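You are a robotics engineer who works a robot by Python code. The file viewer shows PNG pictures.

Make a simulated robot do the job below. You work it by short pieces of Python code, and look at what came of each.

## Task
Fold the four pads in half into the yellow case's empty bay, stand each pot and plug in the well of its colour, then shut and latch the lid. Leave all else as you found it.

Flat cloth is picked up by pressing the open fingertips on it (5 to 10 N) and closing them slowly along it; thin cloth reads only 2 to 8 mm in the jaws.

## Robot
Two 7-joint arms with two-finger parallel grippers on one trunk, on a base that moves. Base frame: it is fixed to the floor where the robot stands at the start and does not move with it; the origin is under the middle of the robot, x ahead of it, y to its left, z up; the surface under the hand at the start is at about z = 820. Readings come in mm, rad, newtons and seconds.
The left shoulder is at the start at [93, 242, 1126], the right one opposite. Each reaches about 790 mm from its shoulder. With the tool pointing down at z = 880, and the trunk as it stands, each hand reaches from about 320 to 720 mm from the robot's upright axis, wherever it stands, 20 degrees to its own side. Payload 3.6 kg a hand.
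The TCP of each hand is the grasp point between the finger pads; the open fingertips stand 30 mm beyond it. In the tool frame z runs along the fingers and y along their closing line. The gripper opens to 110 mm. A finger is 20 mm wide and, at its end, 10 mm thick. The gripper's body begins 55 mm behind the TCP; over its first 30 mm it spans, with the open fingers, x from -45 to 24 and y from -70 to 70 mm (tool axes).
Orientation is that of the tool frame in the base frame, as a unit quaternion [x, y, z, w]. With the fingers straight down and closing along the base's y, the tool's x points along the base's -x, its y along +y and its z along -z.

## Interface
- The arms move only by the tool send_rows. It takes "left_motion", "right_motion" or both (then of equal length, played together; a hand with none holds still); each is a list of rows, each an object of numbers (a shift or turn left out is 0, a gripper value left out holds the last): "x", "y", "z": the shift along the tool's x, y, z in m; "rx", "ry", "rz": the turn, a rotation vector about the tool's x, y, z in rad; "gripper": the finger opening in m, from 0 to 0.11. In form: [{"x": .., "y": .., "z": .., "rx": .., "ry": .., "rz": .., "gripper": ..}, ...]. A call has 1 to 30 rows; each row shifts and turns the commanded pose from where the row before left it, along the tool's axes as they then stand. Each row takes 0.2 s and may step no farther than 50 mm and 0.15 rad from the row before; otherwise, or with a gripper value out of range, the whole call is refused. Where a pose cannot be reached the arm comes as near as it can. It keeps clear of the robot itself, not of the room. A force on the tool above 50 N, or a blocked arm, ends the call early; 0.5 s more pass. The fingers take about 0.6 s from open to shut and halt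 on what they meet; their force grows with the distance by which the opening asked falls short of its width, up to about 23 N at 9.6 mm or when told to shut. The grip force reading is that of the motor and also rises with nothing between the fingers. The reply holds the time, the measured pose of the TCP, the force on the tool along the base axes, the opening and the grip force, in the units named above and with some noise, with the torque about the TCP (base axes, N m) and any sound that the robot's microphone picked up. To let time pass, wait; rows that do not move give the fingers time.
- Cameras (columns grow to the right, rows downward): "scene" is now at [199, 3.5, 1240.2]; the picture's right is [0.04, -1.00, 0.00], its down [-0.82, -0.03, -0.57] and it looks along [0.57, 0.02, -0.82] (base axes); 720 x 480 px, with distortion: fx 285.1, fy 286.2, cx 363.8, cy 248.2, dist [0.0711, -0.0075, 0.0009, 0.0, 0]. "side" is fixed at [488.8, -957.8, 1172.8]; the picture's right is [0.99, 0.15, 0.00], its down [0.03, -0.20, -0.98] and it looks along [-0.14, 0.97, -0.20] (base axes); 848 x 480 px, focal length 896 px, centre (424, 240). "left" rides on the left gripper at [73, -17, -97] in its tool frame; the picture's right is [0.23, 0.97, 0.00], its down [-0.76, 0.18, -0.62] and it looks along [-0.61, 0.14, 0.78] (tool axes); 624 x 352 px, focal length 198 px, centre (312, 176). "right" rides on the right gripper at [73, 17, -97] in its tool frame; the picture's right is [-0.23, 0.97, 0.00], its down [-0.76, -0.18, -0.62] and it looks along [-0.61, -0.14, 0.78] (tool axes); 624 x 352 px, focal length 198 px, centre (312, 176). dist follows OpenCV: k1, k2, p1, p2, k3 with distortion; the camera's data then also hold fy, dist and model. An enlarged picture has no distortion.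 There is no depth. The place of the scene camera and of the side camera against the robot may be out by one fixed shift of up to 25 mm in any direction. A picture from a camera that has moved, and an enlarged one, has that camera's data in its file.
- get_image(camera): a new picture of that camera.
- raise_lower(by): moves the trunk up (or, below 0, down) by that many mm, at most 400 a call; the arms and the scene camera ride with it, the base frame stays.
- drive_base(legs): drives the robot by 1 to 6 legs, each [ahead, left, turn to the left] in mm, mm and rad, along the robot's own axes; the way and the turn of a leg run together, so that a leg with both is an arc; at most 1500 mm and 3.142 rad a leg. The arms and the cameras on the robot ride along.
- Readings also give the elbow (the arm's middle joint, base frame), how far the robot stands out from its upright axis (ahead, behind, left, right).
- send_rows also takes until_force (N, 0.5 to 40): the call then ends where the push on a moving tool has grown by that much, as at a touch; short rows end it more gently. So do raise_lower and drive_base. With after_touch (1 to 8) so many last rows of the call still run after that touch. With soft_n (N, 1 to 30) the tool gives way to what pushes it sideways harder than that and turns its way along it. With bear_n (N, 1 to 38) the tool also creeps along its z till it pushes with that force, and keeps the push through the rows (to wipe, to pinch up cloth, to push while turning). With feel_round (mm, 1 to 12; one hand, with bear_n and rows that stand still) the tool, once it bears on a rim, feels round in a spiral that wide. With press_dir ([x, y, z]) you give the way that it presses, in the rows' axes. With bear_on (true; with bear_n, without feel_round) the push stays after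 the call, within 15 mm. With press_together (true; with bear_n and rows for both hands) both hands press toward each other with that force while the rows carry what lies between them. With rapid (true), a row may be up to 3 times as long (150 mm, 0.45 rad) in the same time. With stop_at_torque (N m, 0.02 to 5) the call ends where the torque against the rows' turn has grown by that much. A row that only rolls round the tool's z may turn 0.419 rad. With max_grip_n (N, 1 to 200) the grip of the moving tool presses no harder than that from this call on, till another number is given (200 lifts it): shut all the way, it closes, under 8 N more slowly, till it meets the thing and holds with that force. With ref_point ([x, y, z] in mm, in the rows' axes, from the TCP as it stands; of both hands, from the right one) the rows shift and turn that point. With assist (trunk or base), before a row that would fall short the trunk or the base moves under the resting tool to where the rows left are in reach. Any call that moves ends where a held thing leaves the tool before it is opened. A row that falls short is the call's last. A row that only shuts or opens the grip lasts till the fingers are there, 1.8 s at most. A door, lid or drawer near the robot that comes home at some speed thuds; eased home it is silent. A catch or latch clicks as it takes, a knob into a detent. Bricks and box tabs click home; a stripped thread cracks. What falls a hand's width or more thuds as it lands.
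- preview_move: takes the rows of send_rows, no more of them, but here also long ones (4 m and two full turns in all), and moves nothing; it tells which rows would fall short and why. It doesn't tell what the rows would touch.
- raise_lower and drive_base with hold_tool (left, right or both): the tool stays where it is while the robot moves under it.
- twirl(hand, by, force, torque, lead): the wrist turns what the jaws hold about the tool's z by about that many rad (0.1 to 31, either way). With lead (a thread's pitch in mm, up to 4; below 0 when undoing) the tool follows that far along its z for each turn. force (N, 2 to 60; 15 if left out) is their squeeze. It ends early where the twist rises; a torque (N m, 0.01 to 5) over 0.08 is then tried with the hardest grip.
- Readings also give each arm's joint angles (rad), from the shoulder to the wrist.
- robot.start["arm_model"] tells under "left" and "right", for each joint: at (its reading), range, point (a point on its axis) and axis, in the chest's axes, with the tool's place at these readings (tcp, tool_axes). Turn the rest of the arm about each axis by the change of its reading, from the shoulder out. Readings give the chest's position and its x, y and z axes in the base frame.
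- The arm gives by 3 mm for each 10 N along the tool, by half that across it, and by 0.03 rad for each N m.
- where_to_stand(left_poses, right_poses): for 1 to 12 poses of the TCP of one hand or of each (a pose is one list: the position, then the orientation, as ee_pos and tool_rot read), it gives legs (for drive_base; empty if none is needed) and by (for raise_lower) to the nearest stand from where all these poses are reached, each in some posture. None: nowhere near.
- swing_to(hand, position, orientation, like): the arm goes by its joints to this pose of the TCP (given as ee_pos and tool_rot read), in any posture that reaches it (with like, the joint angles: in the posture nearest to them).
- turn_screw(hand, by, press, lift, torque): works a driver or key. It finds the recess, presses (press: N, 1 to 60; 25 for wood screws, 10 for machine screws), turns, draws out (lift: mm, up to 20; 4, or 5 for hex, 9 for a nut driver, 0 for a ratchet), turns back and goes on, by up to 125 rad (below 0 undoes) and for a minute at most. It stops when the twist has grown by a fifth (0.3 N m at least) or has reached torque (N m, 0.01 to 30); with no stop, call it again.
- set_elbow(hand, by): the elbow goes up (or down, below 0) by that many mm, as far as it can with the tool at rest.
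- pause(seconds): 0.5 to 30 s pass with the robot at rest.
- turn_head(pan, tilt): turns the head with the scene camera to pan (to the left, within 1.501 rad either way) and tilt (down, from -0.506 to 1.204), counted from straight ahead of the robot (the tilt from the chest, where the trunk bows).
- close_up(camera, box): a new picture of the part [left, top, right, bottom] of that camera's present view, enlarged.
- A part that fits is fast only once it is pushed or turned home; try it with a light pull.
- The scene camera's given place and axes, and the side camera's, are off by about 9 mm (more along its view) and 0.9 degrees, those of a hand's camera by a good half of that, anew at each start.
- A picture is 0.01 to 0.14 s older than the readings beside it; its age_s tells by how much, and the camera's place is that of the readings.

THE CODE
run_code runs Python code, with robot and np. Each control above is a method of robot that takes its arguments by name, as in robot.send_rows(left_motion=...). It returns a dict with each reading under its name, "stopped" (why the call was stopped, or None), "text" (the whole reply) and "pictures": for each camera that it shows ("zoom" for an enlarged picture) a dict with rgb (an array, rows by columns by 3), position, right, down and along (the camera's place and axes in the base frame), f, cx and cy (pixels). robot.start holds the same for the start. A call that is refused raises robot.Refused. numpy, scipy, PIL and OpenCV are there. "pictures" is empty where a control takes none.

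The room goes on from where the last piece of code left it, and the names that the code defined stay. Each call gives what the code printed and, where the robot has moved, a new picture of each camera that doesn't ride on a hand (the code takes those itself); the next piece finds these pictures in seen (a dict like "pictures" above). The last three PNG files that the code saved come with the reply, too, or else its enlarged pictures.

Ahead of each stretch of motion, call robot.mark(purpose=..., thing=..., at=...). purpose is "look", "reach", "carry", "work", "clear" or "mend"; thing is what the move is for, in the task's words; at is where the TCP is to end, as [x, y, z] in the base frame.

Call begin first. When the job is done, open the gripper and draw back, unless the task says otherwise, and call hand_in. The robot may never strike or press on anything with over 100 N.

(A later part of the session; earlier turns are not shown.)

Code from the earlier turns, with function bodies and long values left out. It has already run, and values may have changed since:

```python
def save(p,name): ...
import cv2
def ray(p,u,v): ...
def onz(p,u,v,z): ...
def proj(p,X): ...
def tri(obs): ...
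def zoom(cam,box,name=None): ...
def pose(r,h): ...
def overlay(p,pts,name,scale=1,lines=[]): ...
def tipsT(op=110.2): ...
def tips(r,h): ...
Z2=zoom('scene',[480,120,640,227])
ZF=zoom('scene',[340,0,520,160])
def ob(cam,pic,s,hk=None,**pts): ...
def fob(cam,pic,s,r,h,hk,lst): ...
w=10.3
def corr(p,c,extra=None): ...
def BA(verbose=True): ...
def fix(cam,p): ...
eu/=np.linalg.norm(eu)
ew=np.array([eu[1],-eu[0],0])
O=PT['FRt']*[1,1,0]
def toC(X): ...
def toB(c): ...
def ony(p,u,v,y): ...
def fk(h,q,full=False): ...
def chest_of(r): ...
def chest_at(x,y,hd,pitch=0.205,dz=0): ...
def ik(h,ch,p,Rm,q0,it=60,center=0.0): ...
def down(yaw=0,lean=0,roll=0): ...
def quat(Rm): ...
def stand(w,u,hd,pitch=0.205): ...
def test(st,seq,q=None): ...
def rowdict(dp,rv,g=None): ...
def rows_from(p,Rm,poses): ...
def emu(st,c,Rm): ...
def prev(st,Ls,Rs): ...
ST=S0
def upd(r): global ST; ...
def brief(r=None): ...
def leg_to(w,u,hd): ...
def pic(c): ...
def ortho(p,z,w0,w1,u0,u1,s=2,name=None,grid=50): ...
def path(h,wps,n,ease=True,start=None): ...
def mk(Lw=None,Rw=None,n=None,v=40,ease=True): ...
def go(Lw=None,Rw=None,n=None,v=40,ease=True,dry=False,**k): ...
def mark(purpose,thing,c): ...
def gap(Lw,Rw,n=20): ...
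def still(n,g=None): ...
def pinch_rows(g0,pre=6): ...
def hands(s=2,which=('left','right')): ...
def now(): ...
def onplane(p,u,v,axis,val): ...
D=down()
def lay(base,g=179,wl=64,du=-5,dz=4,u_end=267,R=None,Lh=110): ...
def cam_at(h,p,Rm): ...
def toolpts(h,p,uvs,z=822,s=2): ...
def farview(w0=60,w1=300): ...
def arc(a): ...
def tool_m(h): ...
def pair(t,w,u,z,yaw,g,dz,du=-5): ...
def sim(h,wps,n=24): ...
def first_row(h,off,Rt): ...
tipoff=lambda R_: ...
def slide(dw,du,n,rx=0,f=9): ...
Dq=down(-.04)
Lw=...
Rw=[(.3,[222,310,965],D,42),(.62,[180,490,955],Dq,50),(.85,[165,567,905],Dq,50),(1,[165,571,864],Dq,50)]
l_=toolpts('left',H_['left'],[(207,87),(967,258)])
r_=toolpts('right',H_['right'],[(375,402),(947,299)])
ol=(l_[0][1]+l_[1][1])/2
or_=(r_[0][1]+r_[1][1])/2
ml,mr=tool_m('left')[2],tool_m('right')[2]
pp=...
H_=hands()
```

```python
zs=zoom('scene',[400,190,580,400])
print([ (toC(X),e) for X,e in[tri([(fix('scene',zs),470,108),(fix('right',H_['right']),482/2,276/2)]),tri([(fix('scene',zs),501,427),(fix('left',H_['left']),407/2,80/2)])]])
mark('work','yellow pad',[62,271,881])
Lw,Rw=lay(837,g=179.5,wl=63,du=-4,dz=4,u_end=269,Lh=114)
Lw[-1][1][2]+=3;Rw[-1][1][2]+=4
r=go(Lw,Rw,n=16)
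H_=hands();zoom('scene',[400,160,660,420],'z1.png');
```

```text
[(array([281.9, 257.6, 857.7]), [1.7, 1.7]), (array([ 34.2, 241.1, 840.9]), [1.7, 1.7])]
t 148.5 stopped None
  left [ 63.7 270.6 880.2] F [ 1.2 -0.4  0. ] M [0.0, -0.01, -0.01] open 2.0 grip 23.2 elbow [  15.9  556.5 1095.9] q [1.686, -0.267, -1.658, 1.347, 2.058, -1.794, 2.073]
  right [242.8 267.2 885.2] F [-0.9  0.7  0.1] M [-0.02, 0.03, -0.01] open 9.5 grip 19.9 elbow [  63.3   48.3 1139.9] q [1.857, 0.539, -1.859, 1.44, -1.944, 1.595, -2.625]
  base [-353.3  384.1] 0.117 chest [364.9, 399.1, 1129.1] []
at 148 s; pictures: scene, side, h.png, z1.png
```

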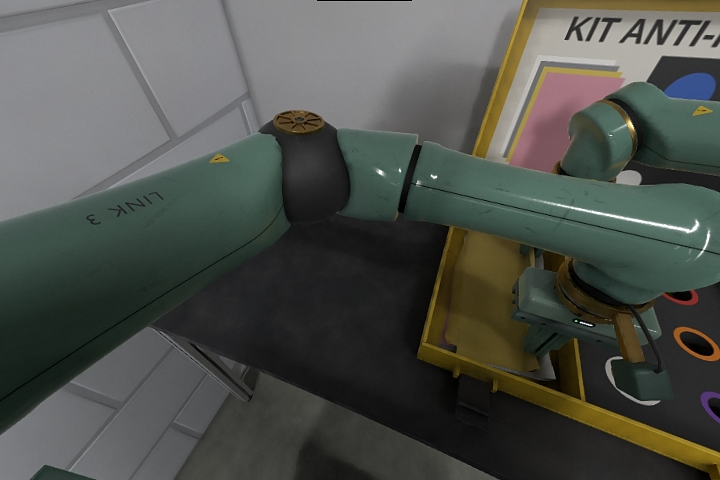

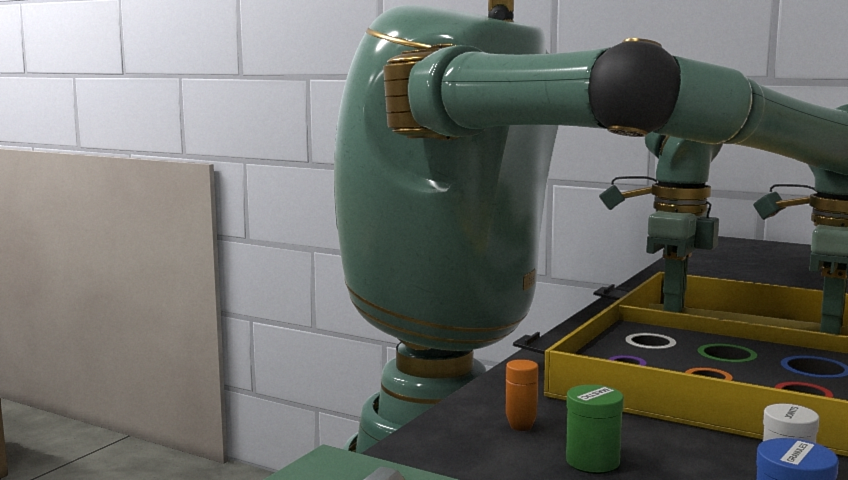

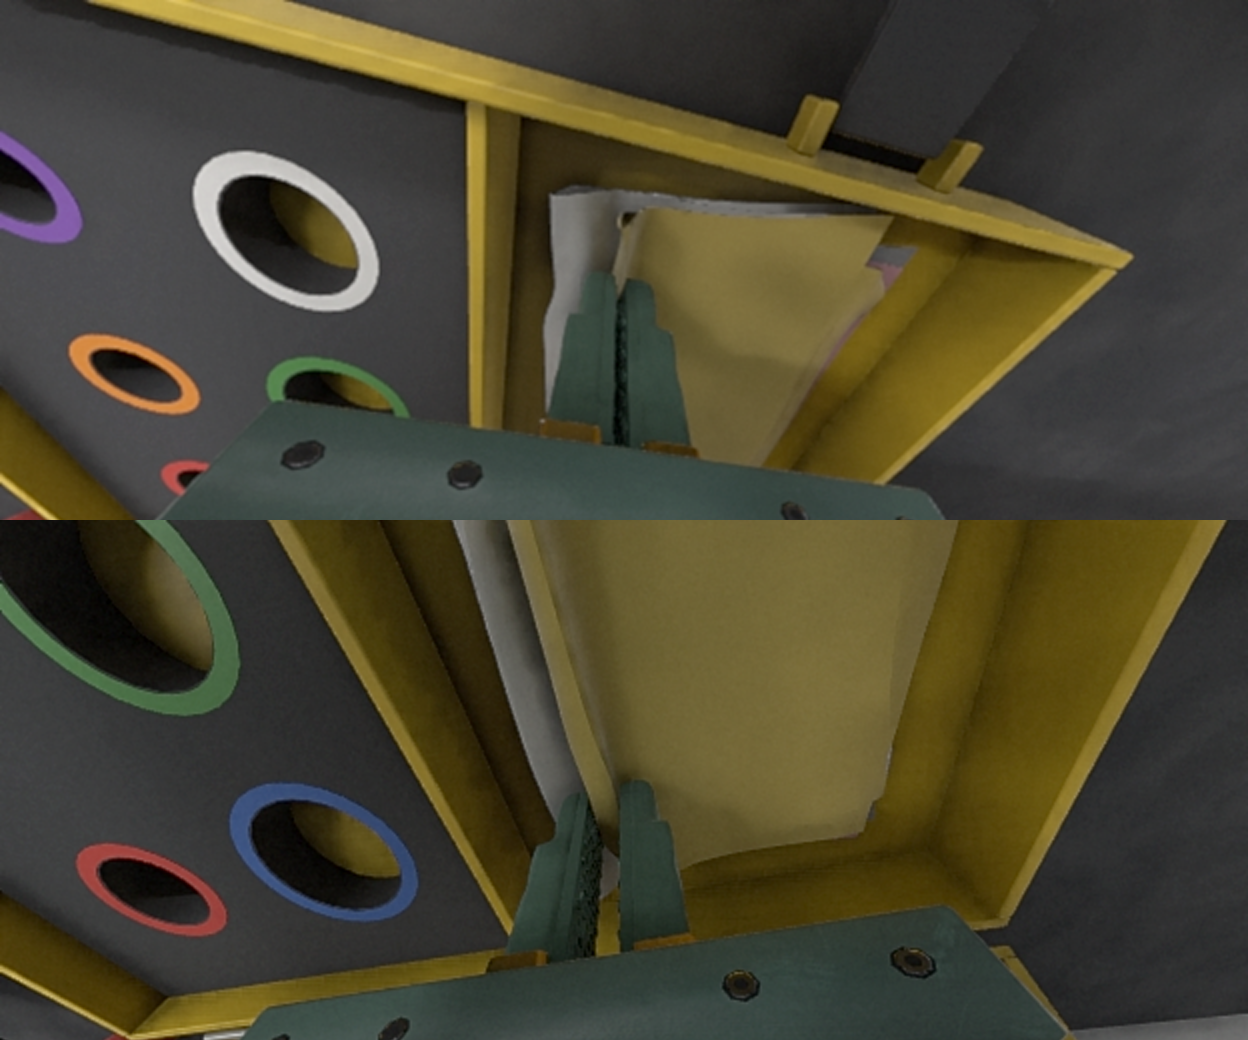

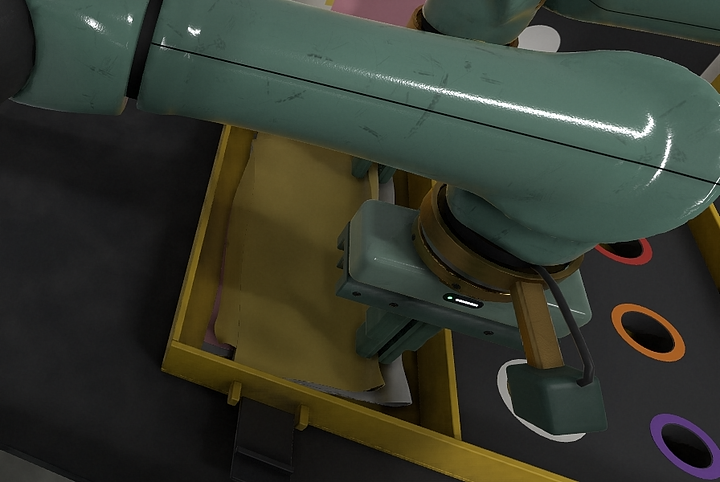

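```python
overlay(zoom('scene',[425,305,485,365]),[],'z1.png',1.3);overlay(zoom('left',[390,90,480,180]),[],'z2.png',1.6);
```

```text
at 148 s; pictures: z1.png, z2.png
```

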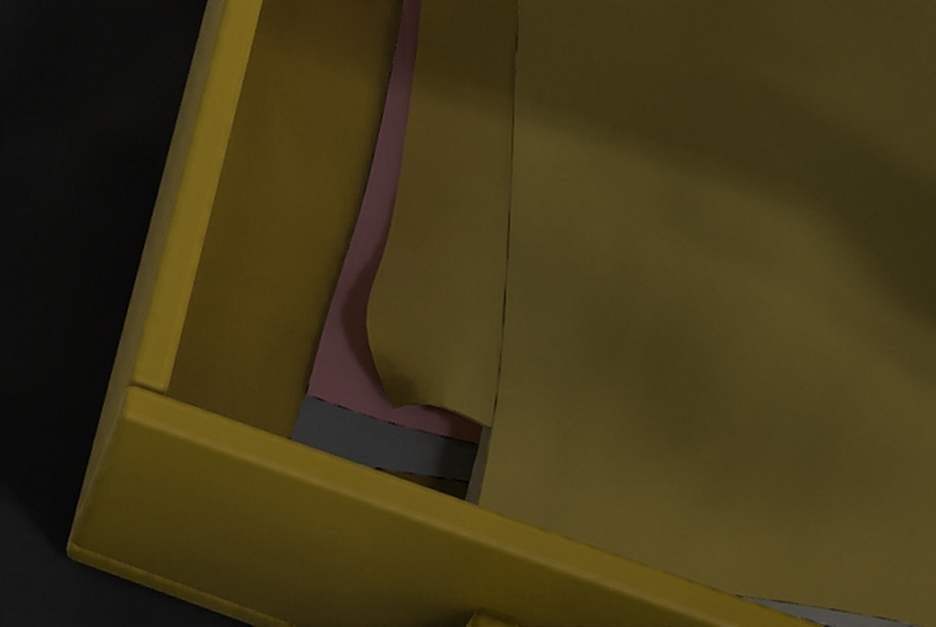

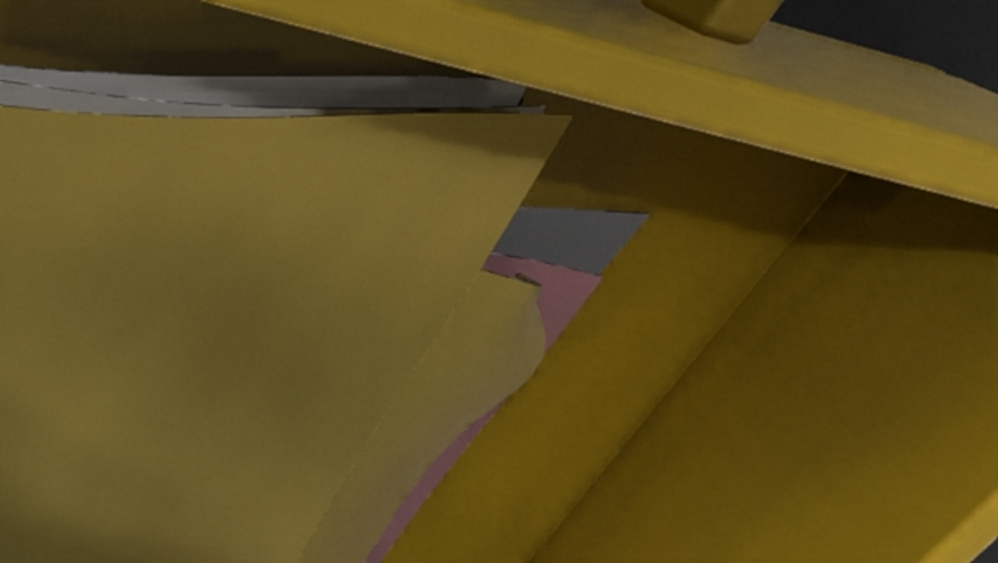

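```python
mark('clear','yellow pad',[30,300,990])
r=go([(.14,[63.5,262,879],D,0),(.3,[63.5,261,879],D,24),(.45,[63.5,256,884],D,25),(.7,[60,262,935],D,34),(1,[25,310,990],D,60)],
     [(.14,[242.5,260,884],D,0),(.3,[242.5,259,884],D,24),(.45,[242.5,253,889],D,25),(.7,[238,250,942],D,34),(1,[205,190,1000],D,60)],n=13,ease=False)
H_=hands();zoom('scene',[400,190,580,400],'z1.png');
```

```text
t 151.9 stopped None
  left [ 25.4 309.8 990.6] F [ 0.  -0.5  0.2] M [0.04, -0.01, -0.01] open 60.2 grip 0.0 elbow [  21.1  599.4 1178.8] q [1.951, -0.127, -1.545, 1.641, 2.356, -1.901, 2.267]
  right [ 205.2  190.1 1000.5] F [0.  0.2 0.2] M [-0.03, -0.02, -0.01] open 60.2 grip 0.1 elbow [  12.2  -28.5 1202.1] q [2.149, 0.81, -1.878, 1.693, -1.895, 1.815, -2.763]
  base [-353.2  384. ] 0.117 chest [365.3, 398.7, 1128.7] []
at 152 s; pictures: scene, side, h.png, z1.png
```

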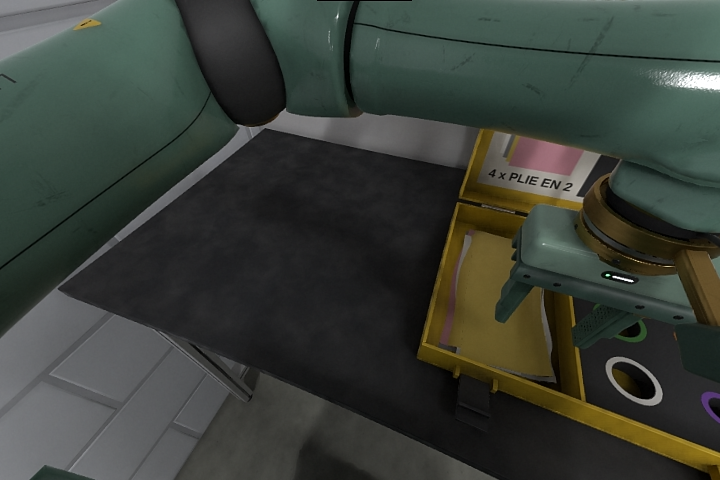

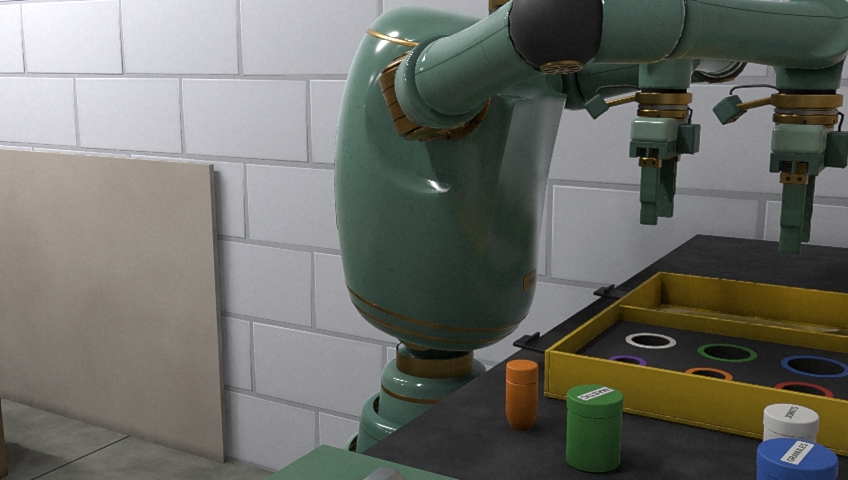

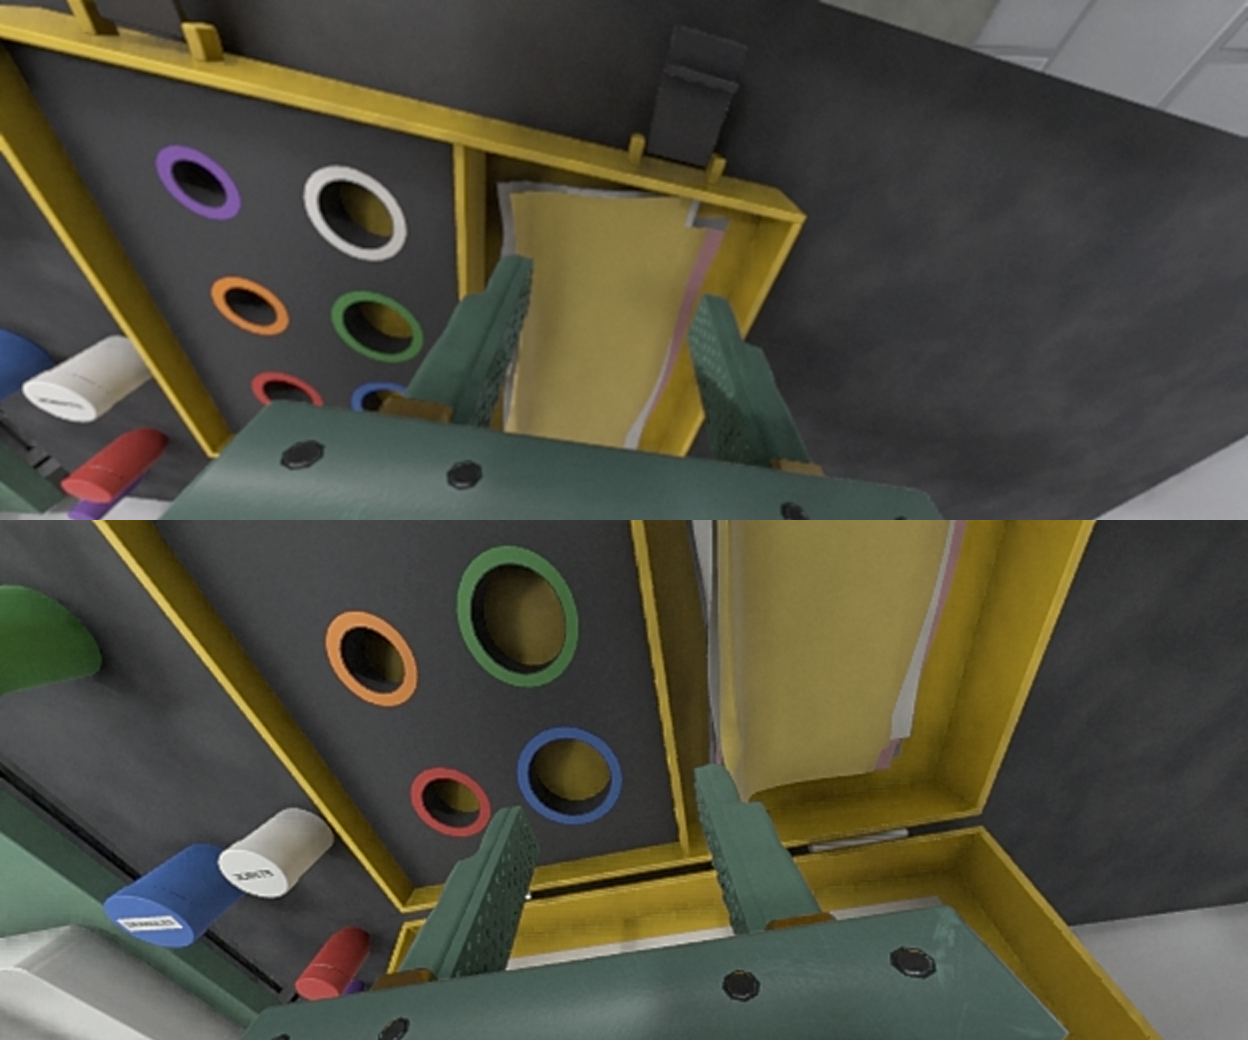

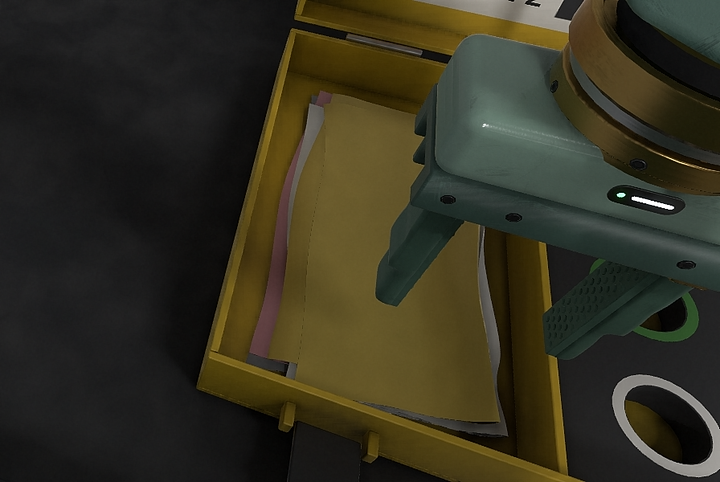

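```python
Lp_,Rp_=fix('left',H_['left']),fix('right',H_['right'])
X,e=tri([(Lp_,92/2,484/2),(Rp_,320/2,467/2),(fix('scene',ZF),958/1.5,517/1.5)]);print('red',toC(X),e)
X,e=tri([(Lp_,88/2,513/2),(fix('scene',Z2),448/1.5,20/1.5)]);print('purple',toC(X),e)
print(toC(onz(fix('scene',Z2),440/1.5,42/1.5,840)),toC(onz(fix('scene',Z2),440/1.5,42/1.5,822)))
c_=cam_at('left',toB([62.4,374.3,1021.7]),D);print(toC(onz(c_,20/2,455/2,878)),toC(onz(c_,82/2,418/2,822)))
zoom('left',[0,180,140,280],'z1.png');zoom('right',[40,130,220,260],'z2.png');
```

```text
red [ 363.9 -106.5  883.9] [6.0, 4.7, 2.0]
purple [ 445.9 -166.8  853.8] [12.9, 12.9]
[ 429.5 -167.6  840. ] [ 463.  -173.4  822. ]
[ 425.9 -142.2  878. ] [ 436.6 -147.5  822. ]
at 152 s; pictures: z1.png, z2.png
```

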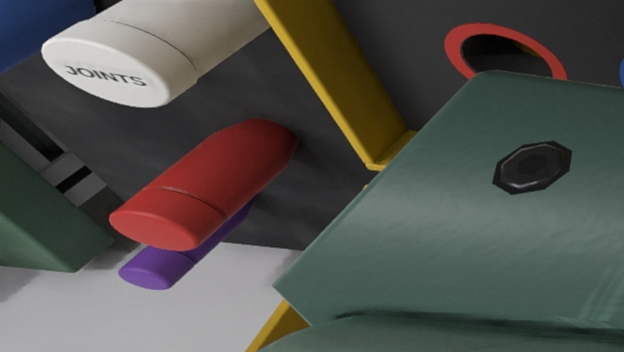

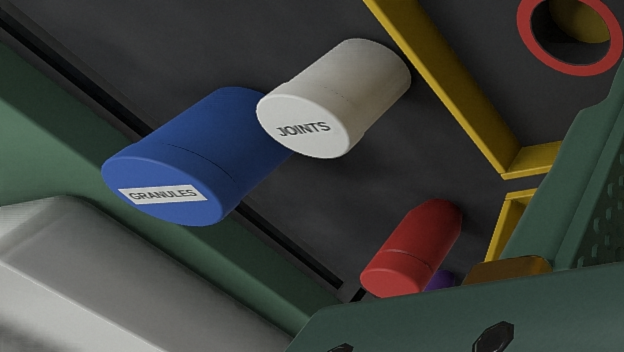

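```python
mark('clear','pads',[-5,720,1010])
Lw=[(.5,[15,520,1010],down(.05),70),(1,[-5,720,1010],down(.117),70)]
print(sim('left',Lw,6)[:,:7])
r=go(Lw,v=46)
if r:
    leg=leg_to(-330,150,0.0);print(leg)
    mark('reach','pots and plugs',[202,-108,1000])
    upd(robot.drive_base(legs=[leg]));brief()
    mark('look','pots and plugs',toC(ST['right_ee_pos']))
    upd(robot.turn_head(pan=-0.22,tilt=0.85))
    S2=ST;R2=pic('right');overlay(R2,[],'z2.png',2)
```

```text
[[  23.8  361.4  997.5   22.   650.6 1184.1    0. ]
 [  20.5  435.6 1005.8    7.7  724.6 1188.2    0. ]
 [  15.   520.  1010.   -30.2  805.4 1183.2    0. ]
 [   7.9  602.7 1010.   -89.6  873.6 1170.2    0. ]
 [   0.7  672.8 1010.  -152.2  914.9 1156.9    0.2]
 [  -5.   720.  1010.  -195.1  932.1 1148.3    0. ]]
t 154.8 stopped None
  left [  -6.   720.5 1009.6] F [-0.1 -0.2  0.1] M [0.04, -0.03, -0.01] open 68.3 grip 0.1 elbow [-197.4  932.9 1150.9] q [1.965, 1.257, -1.497, 2.286, 2.522, -2.131, 1.784]
  right [204.5 190.8 999.8] F [-0.1  0.4  0.3] M [-0.05, -0.03, 0.0] open 60.2 grip 0.0 elbow [  11.8  -27.4 1202. ] q [2.145, 0.808, -1.878, 1.693, -1.895, 1.813, -2.761]
  base [-353.3  384.1] 0.115 chest [364.8, 399.1, 1129.1] []
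[9.747202965824778, -235.21287604359338, -0.11519232664991319]
t 157.1 stopped None
  left [  51.4  445.6 1009.6] F [0.3 0.2 0.2] M [-0.02, 0.03, -0.01] open 68.3 grip 0.0 elbow [-114.9  677.4 1150.9] q [1.967, 1.255, -1.499, 2.286, 2.524, -2.133, 1.787]
  right [ 202.9 -103.3 1000.1] F [0.  0.3 0.1] M [-0.04, 0.0, 0.0] open 60.2 grip 0.1 elbow [ -11.1 -299.7 1202.1] q [2.145, 0.808, -1.878, 1.693, -1.895, 1.813, -2.761]
  base [-330.1  149.7] 0.001 chest [295.4, 165.2, 1129.0] []
at 158 s; pictures: scene, side, z2.png
```

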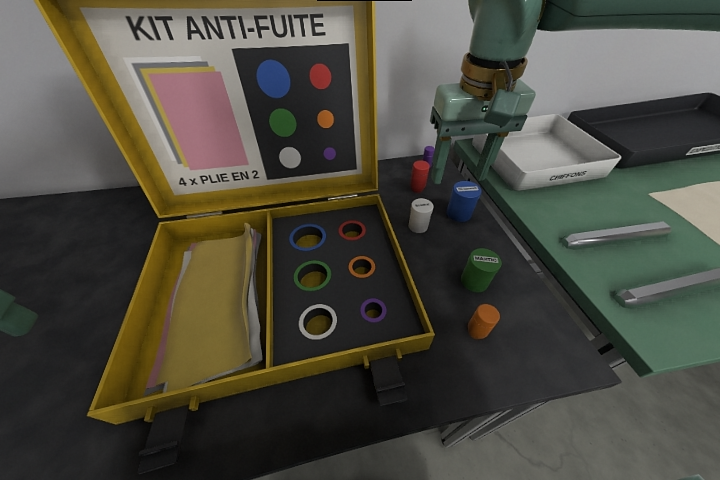

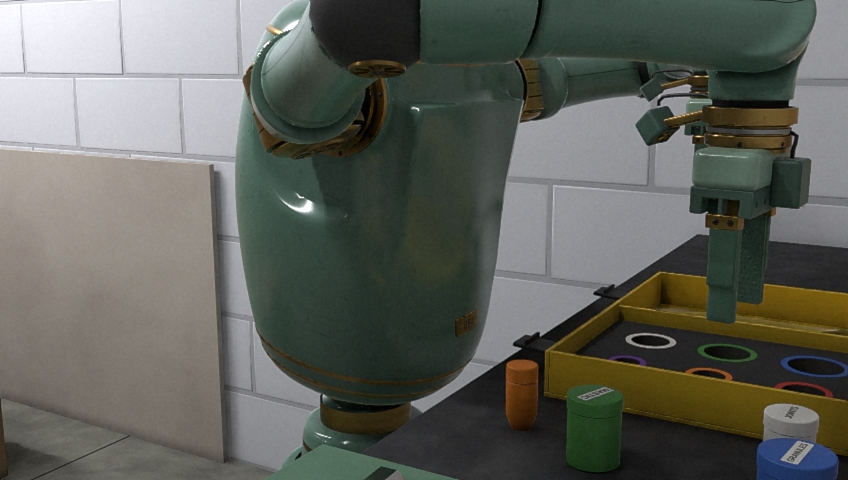

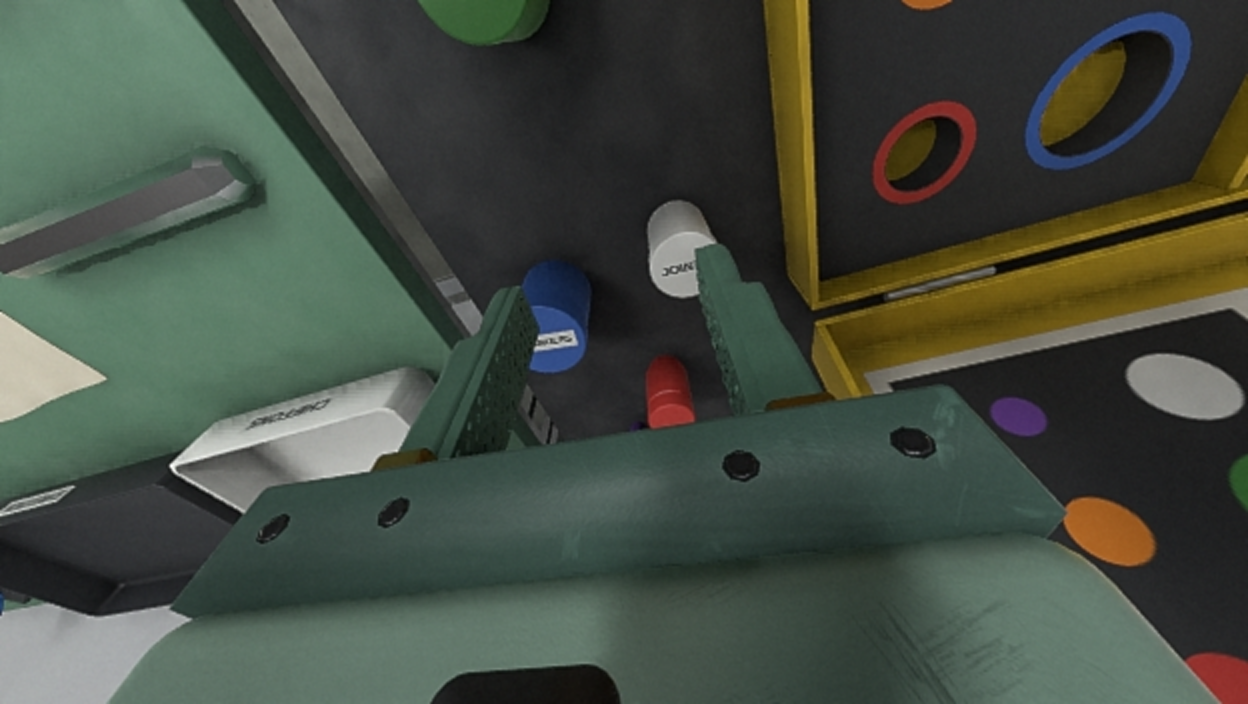

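```python
B1=zoom('scene',[395,135,495,245]);B2=zoom('scene',[270,205,410,350]);B3=zoom('scene',[130,205,290,410]);B4=zoom('scene',[440,240,520,345])
overlay(B1,[],'z1.png',1.5);overlay(B2,[],'z2.png',1.5);overlay(B3,[],'z3.png',1.5);
```

```text
at 158 s; pictures: z1.png, z2.png, z3.png
```

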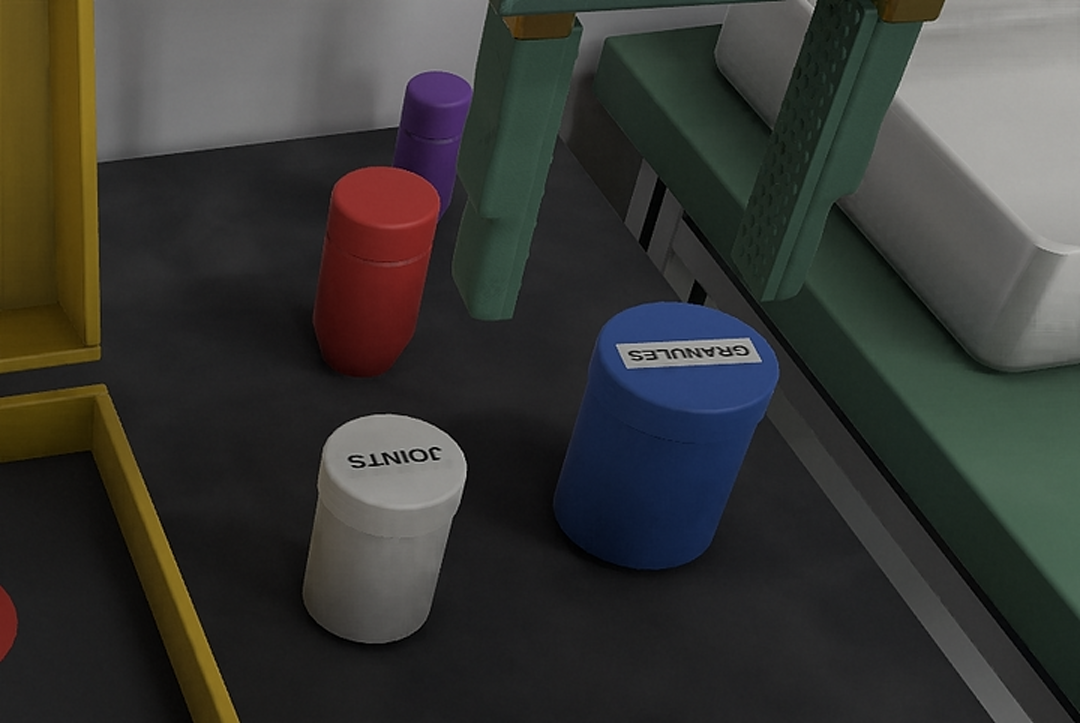

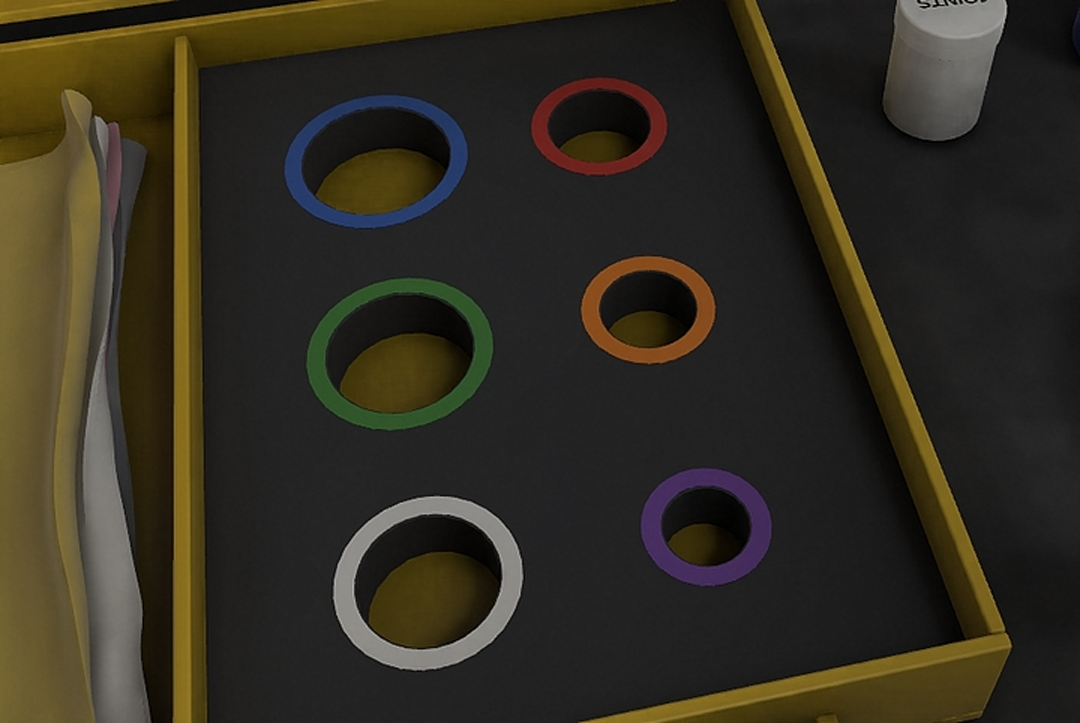

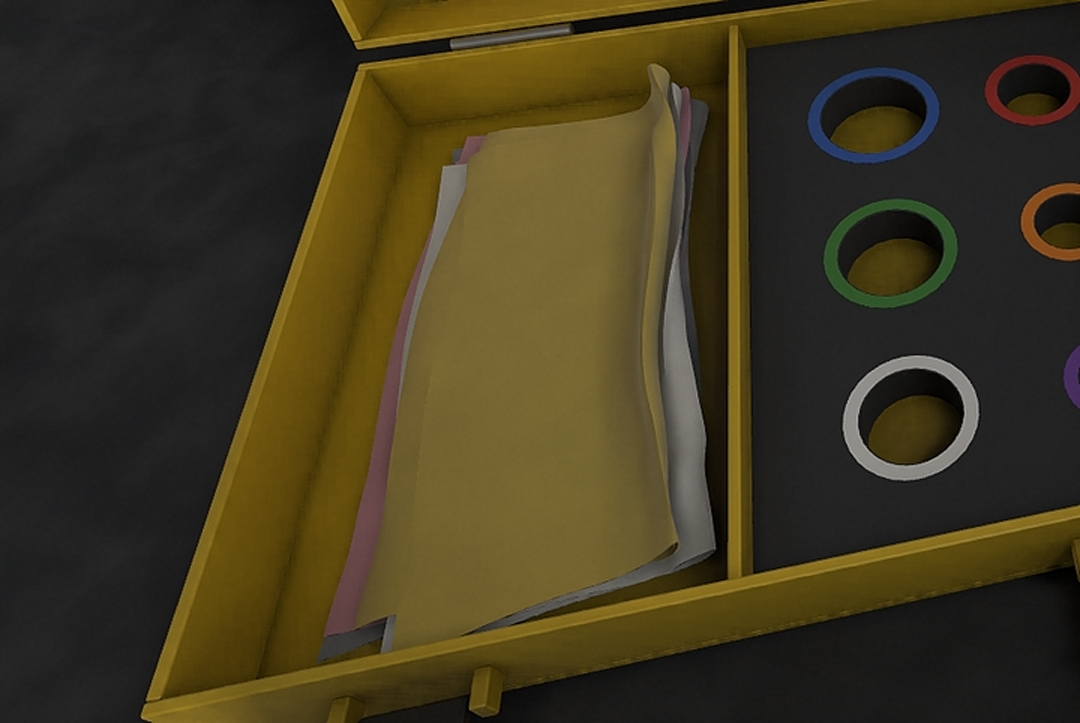

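```python
ob('scene',B2,1.5,'S2',Wblue=(376,161),Wred=(599,126),Wgreen=(400,353),Worange=(648,309),Wwhite=(428,582),Wpurple=(706,526),FRt=(1011,641),DVb=(180,38))
ob('scene',B1,1.5,'S2',Tblue=(687,357),Twhite=(394,462),Tred=(385,197),Tpurple=(439,90),BRt=(105,385))
ob('scene',B3,1.5,'S2',BLt=(358,65),FLt=(141,708),DVf=(739,576))
ob('right',R2,2,'R2',Wred=(925,152),Wblue=(1108,91),BRt=(813,309),Tblue=(553,339),Twhite=(680,264))
ob('left',H_['left'],2,'L3',Tred=(92,484),Tpurple=(82,513),Twhite=(60,401),FLt=(806,216),Wwhite=(355,212),Wpurple=(198,182),Worange=(250,305),Wgreen=(377,326))
ob('right',H_['right'],2,'R3',Tred=(320,467),Tblue=(150,402),Twhite=(252,354),Worange=(371,138),Wgreen=(518,96),Wblue=(569,255),Wred=(451,282),BLt=(983,293),BRt=(404,390))
fob('scene',B1,1.5,S2,'right','R2',[((w,30.1,30),(514,319)),((w,39.3,30),(468,319)),((w,-30.1,30),(761,300)),((-w,-30.1,30),(731,255))])
CC,SH,HH,PT,EE=BA()
for k,v in PT.items():
    if k[0] in'WTFB': print(k,toC(v))
X,e=tri([(fix('scene',B3),658/1.5,66/1.5),(fix('right',H_['right']),742/2,277/2)]);print('fold tip',toC(X),e)
def fitc(P):
    P=np.array(P)[:,:2];A=np.c_[2*P,np.ones(len(P))];s=np.linalg.lstsq(A,(P**2).sum(1),rcond=None)[0]
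    r=np.sqrt(s[2]+s[0]**2+s[1]**2);return s[:2],r,np.abs(np.linalg.norm(P-s[:2],axis=1)-r)
def circle(p,z,c0,r0,dr=4,sign=0,angs=None):
    """edge circle on the plane z near centre c0 and radius r0; returns centre, diameter, rms, n"""
    c=np.array(c0[:2],float);img=p['rgb'].astype(np.float32)
    for it in range(3):
        an=np.radians(np.arange(0,360,4) if angs is None else angs);rr=np.arange(r0-dr,r0+dr,.1)
        W=c[0]+np.cos(an)[:,None]*rr;U=c[1]+np.sin(an)[:,None]*rr
        X=O+W[...,None]*ew+U[...,None]*eu+[0,0,z];uv=proj(p,X.reshape(-1,3)).astype(np.float32)
        u,v=uv[0].reshape(W.shape)-.5,uv[1].reshape(W.shape)-.5
        S=cv2.GaussianBlur(cv2.remap(img,u,v,cv2.INTER_LINEAR),(9,1),2)
        G=np.diff(S,axis=1);g=np.linalg.norm(G,axis=2) if sign==0 else sign*G.sum(2)
        ok=(u.min(1)>1)&(v.min(1)>1)&(u.max(1)<img.shape[1]-2)&(v.max(1)<img.shape[0]-2)
        k=g.argmax(1);st=g.max(1);ok&=st>0.35*np.percentile(st[ok],70)
        P=np.c_[W[np.arange(len(an)),k],U[np.arange(len(an)),k]][ok]
        best=None;rng=np.random.default_rng(0)
        for _ in range(150):
            cc,r_,_e=fitc(P[rng.choice(len(P),3,replace=False)]);e=np.abs(np.linalg.norm(P-cc,axis=1)-r_);m=e<.45
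            if abs(r_-r0)<dr and(best is None or m.sum()>best.sum()): best=m
        c,r0,e=fitc(P[best]);dr=max(2,dr*.6)
    return np.round(c,1),round(2*r0,1),round(float(np.sqrt((e**2).mean())),2),int(best.sum())
S_=fix('scene',B2)
for k,r0 in dict(blue=24,green=22,white=19,red=16,orange=15,purple=12).items():
    print(k,'inner',circle(S_,851,toC(PT['W'+k]),r0,3.5,+1),'outer',circle(S_,851,toC(PT['W'+k]),r0+6,3.5,-1))
```

```text
rms 0.9552442952600092
scene [-2.   7.4 -7.4] [-0.4  0.3 -0. ]
side [-1.6  1.5  1. ] [0.1 0.2 0. ]
left [ 4.1 -1.5  1.3] [-0.2 -0.4  0.5]
right [3.4 0.  4.4] [-0.1  0.2 -0.4]
[[-7.8  3.4 -6.5]
 [-8.4  2.  -8.3]] {'L0': (array([ 2.1, -3.7,  2.7]), array([ 0.1, -0.2, -0.1])), 'L1': (array([ 0.1, -3.9,  2.9]), array([ 0. , -0.1, -0.1])), 'L3': (array([-3.9, -1.1,  2.6]), array([-0.3, -0. , -0.1])), 'R0': (array([ 0.9,  2.4, -2.2]), array([ 0.1,  0. , -0.1])), 'R1': (array([ 0.4,  1.7, -1.9]), array([-0.1,  0.2,  0.3])), 'R2': (array([-0.3,  2.8, -0.2]), array([-0.2,  0. , -0.2])), 'R3': (array([ 0.5,  0.6, -3.2]), array([-0. , -0. ,  0.1])), 'S1': (array([-0.9, -1.4, -0.1]), array([-0.,  0.,  0.])), 'S2': (array([-0.6,  1.9, -0.2]), array([-0., -0., -0.]))} [851.2 871.  821.7]
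BLt [310.9 406.1 871.6]
BRt [309.8  -2.2 870.9]
FLb [  2.3 407.  822.8]
FLt [  3.  407.6 871.4]
FRb [  0.4   0.6 823.4]
FRt [  2.   -0.4 871.5]
Tblue [ 264.5 -170.7  888.4]
Tgreen [  96.1 -122.9  883.1]
Torange [  9.5 -80.6 882. ]
Tpurple [ 432.4 -158.9  880.2]
Tred [ 367.9 -114.8  882. ]
Twhite [246.5 -73.3 880.3]
Wblue [237.7 152.5 851.3]
Wgreen [148.5 152.9 851.2]
Worange [149.   68.2 851.2]
Wpurple [ 64.4  68.7 851.1]
Wred [238.5  67.6 851.2]
Wwhite [ 63.9 153.4 851.2]
fold tip [257.4 250.9 889.7] [2.1, 2.1]
blue inner (array([240.9, 150.9]), np.float64(55.5), 0.19, 79) outer (array([241. , 150.8]), np.float64(67.7), 0.13, 90)
green inner (array([151.1, 151.3]), np.float64(49.5), 0.15, 89) outer (array([151.2, 151.3]), np.float64(61.7), 0.12, 90)
white inner (array([ 66.3, 151.8]), np.float64(43.4), 0.08, 90) outer (array([ 66.3, 151.8]), np.float64(55.8), 0.07, 90)
red inner (array([240.7,  66.1]), np.float64(39.5), 0.17, 86) outer (array([240.7,  66. ]), np.float64(51.8), 0.13, 89)
orange inner (array([150.7,  66.6]), np.float64(33.5), 0.1, 90) outer (array([150.7,  66.5]), np.float64(45.8), 0.1, 90)
purple inner (array([66. , 67.1]), np.float64(27.5), 0.12, 89) outer (array([65.9, 67. ]), np.float64(39.8), 0.08, 90)
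at 158 s; pictures: none, as the robot has not moved
```

```python
def fixs(p,hk='S2'): return corr(p,CC['scene'],SH[0]+HH[hk][:3])
for k,r0,zz in[('blue',25,B1),('white',19,B1),('red',16,B1),('purple',11,B1),('green',22,B4),('orange',14,B4)]:
    c=toC(PT['T'+k])
    try: print(k,c,circle(fixs(zz),c[2]-.7,c,r0,4,0,np.arange(-110,110,3)))
    except Exception as ex: print(k,ex)
zd=zoom('side',[490,345,650,480]);overlay(zd,[],'z1.png',1.5)
ze=zoom('side',[720,280,848,380]);overlay(ze,[],'z2.png',1.3)
zf=zoom('scene',[225,212,275,262]);overlay(zf,[],'z3.png',1.3);
```

```text
blue [ 264.5 -170.7  888.4] (array([ 265. , -171.9]), np.float64(53.5), 0.2, 59)
white [246.5 -73.3 880.3] (array([247.2, -73.2]), np.float64(41.6), 0.18, 64)
red [ 367.9 -114.8  882. ] (array([ 373.7, -116.6]), np.float64(35.8), 0.22, 62)
purple [ 432.4 -158.9  880.2] (array([ 436.8, -160.5]), np.float64(23.8), 0.22, 56)
green [  96.1 -122.9  883.1] (array([  97. , -123.5]), np.float64(48.1), 0.16, 58)
orange [  9.5 -80.6 882. ] (array([  9.9, -81. ]), np.float64(30.0), 0.14, 56)
at 158 s; pictures: z1.png, z2.png, z3.png
```

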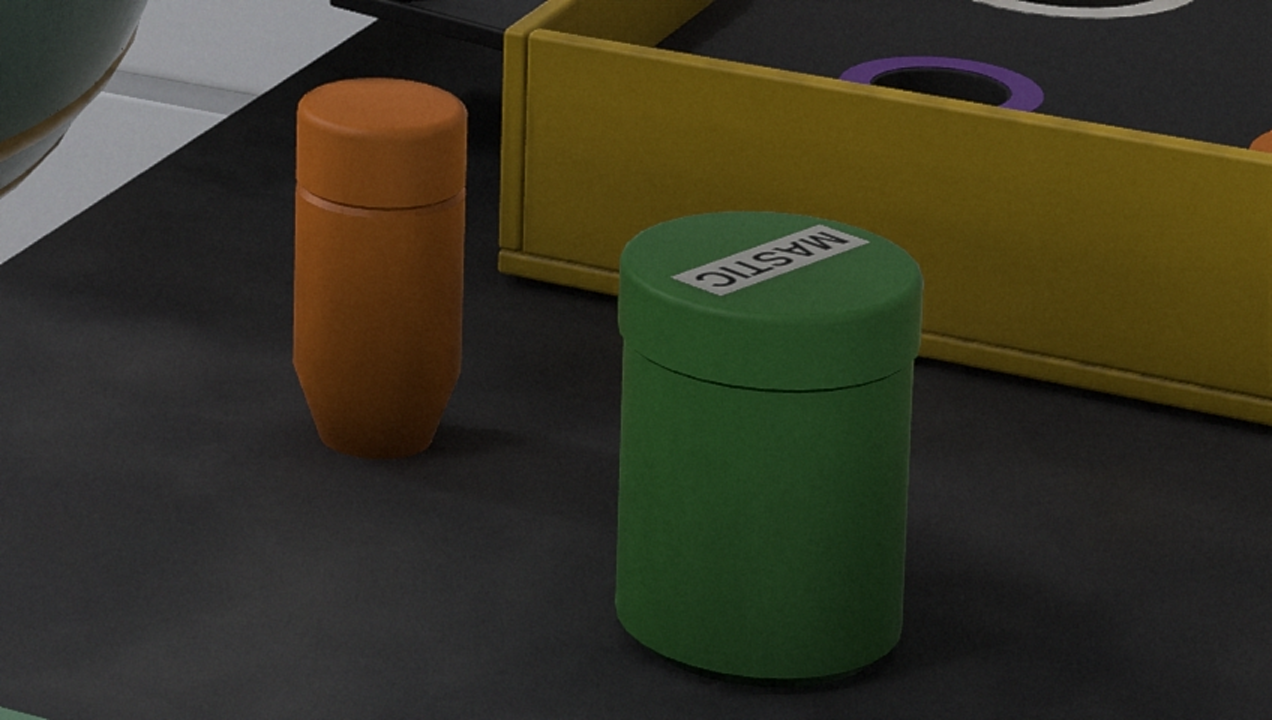

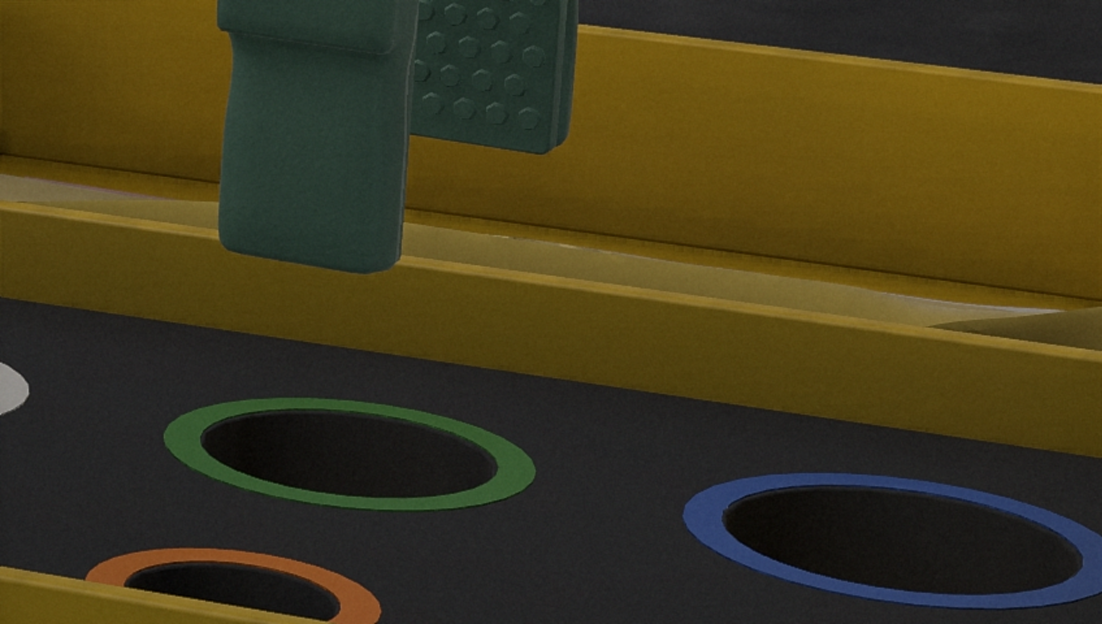

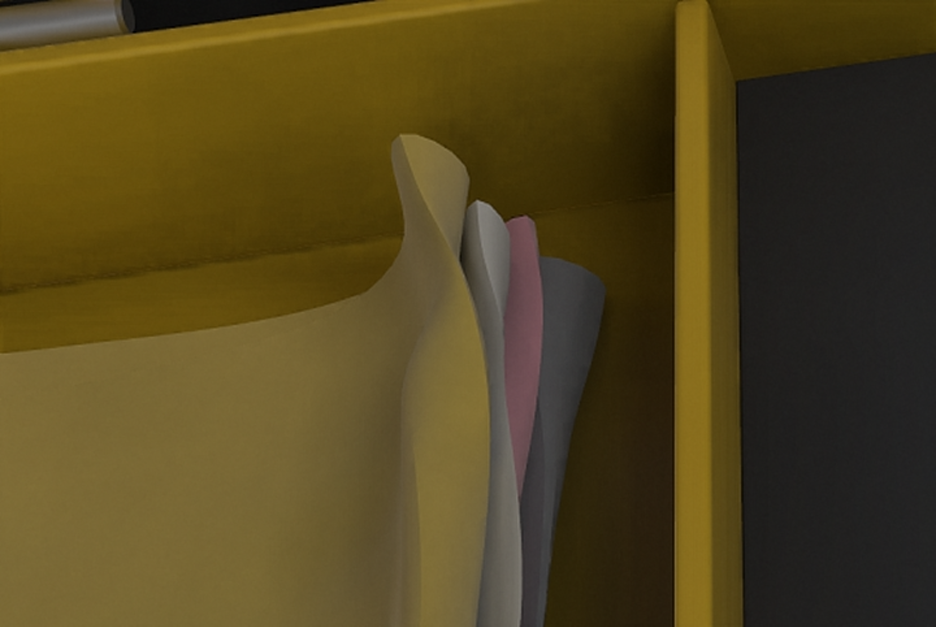

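```python
mark('work','yellow pad',[266,254,868])
r=go([(.45,[215,345,950],D,10),(.7,[262,296,897],D,0),(.85,[266,275,884],D,0),(1,[266,256,878],D,0)],v=36)
if r:
    upd(robot.send_rows(left_motion=[rowdict([0,-1.2,3.5],[0,0,0])]*4,until_force=2.5));brief()
    H_=hands(which=('left',));overlay(zoom('scene',[200,200,290,290]),[],'z3.png',1.3)
```

```text
t 161.7 stopped None
  left [266.3 256.  877.6] F [0.2 0.1 0.3] M [-0.02, 0.03, 0.0] open 0.0 grip 18.6 elbow [  65.2  463.1 1081.9] q [1.627, 0.328, -1.508, 1.236, 2.026, -1.871, 1.499]
  right [ 203.1 -103.5  999.9] F [0.  0.2 0.2] M [-0.02, 0.0, 0.0] open 60.2 grip 0.0 elbow [ -11.1 -299.7 1202.1] q [2.145, 0.808, -1.878, 1.693, -1.895, 1.815, -2.761]
  base [-330.1  149.9] 0.001 chest [295.5, 164.9, 1128.9] []
t 162.9 stopped None
  left [265.5 250.7 864.1] F [ 0.  -0.2  0.5] M [0.03, -0.01, 0.0] open 0.0 grip 18.2 elbow [  65.3  457.7 1073.9] q [1.602, 0.311, -1.511, 1.222, 1.995, -1.847, 1.489]
  right [ 203.1 -103.6  999.8] F [0.1 0.3 0.2] M [-0.04, 0.0, 0.0] open 60.2 grip 0.0 elbow [ -11.1 -299.7 1202.1] q [2.145, 0.808, -1.878, 1.693, -1.895, 1.813, -2.761]
  base [-330.1  149.9] 0.001 chest [295.5, 164.9, 1128.9] []
at 163 s; pictures: scene, side, h.png, z3.png
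```

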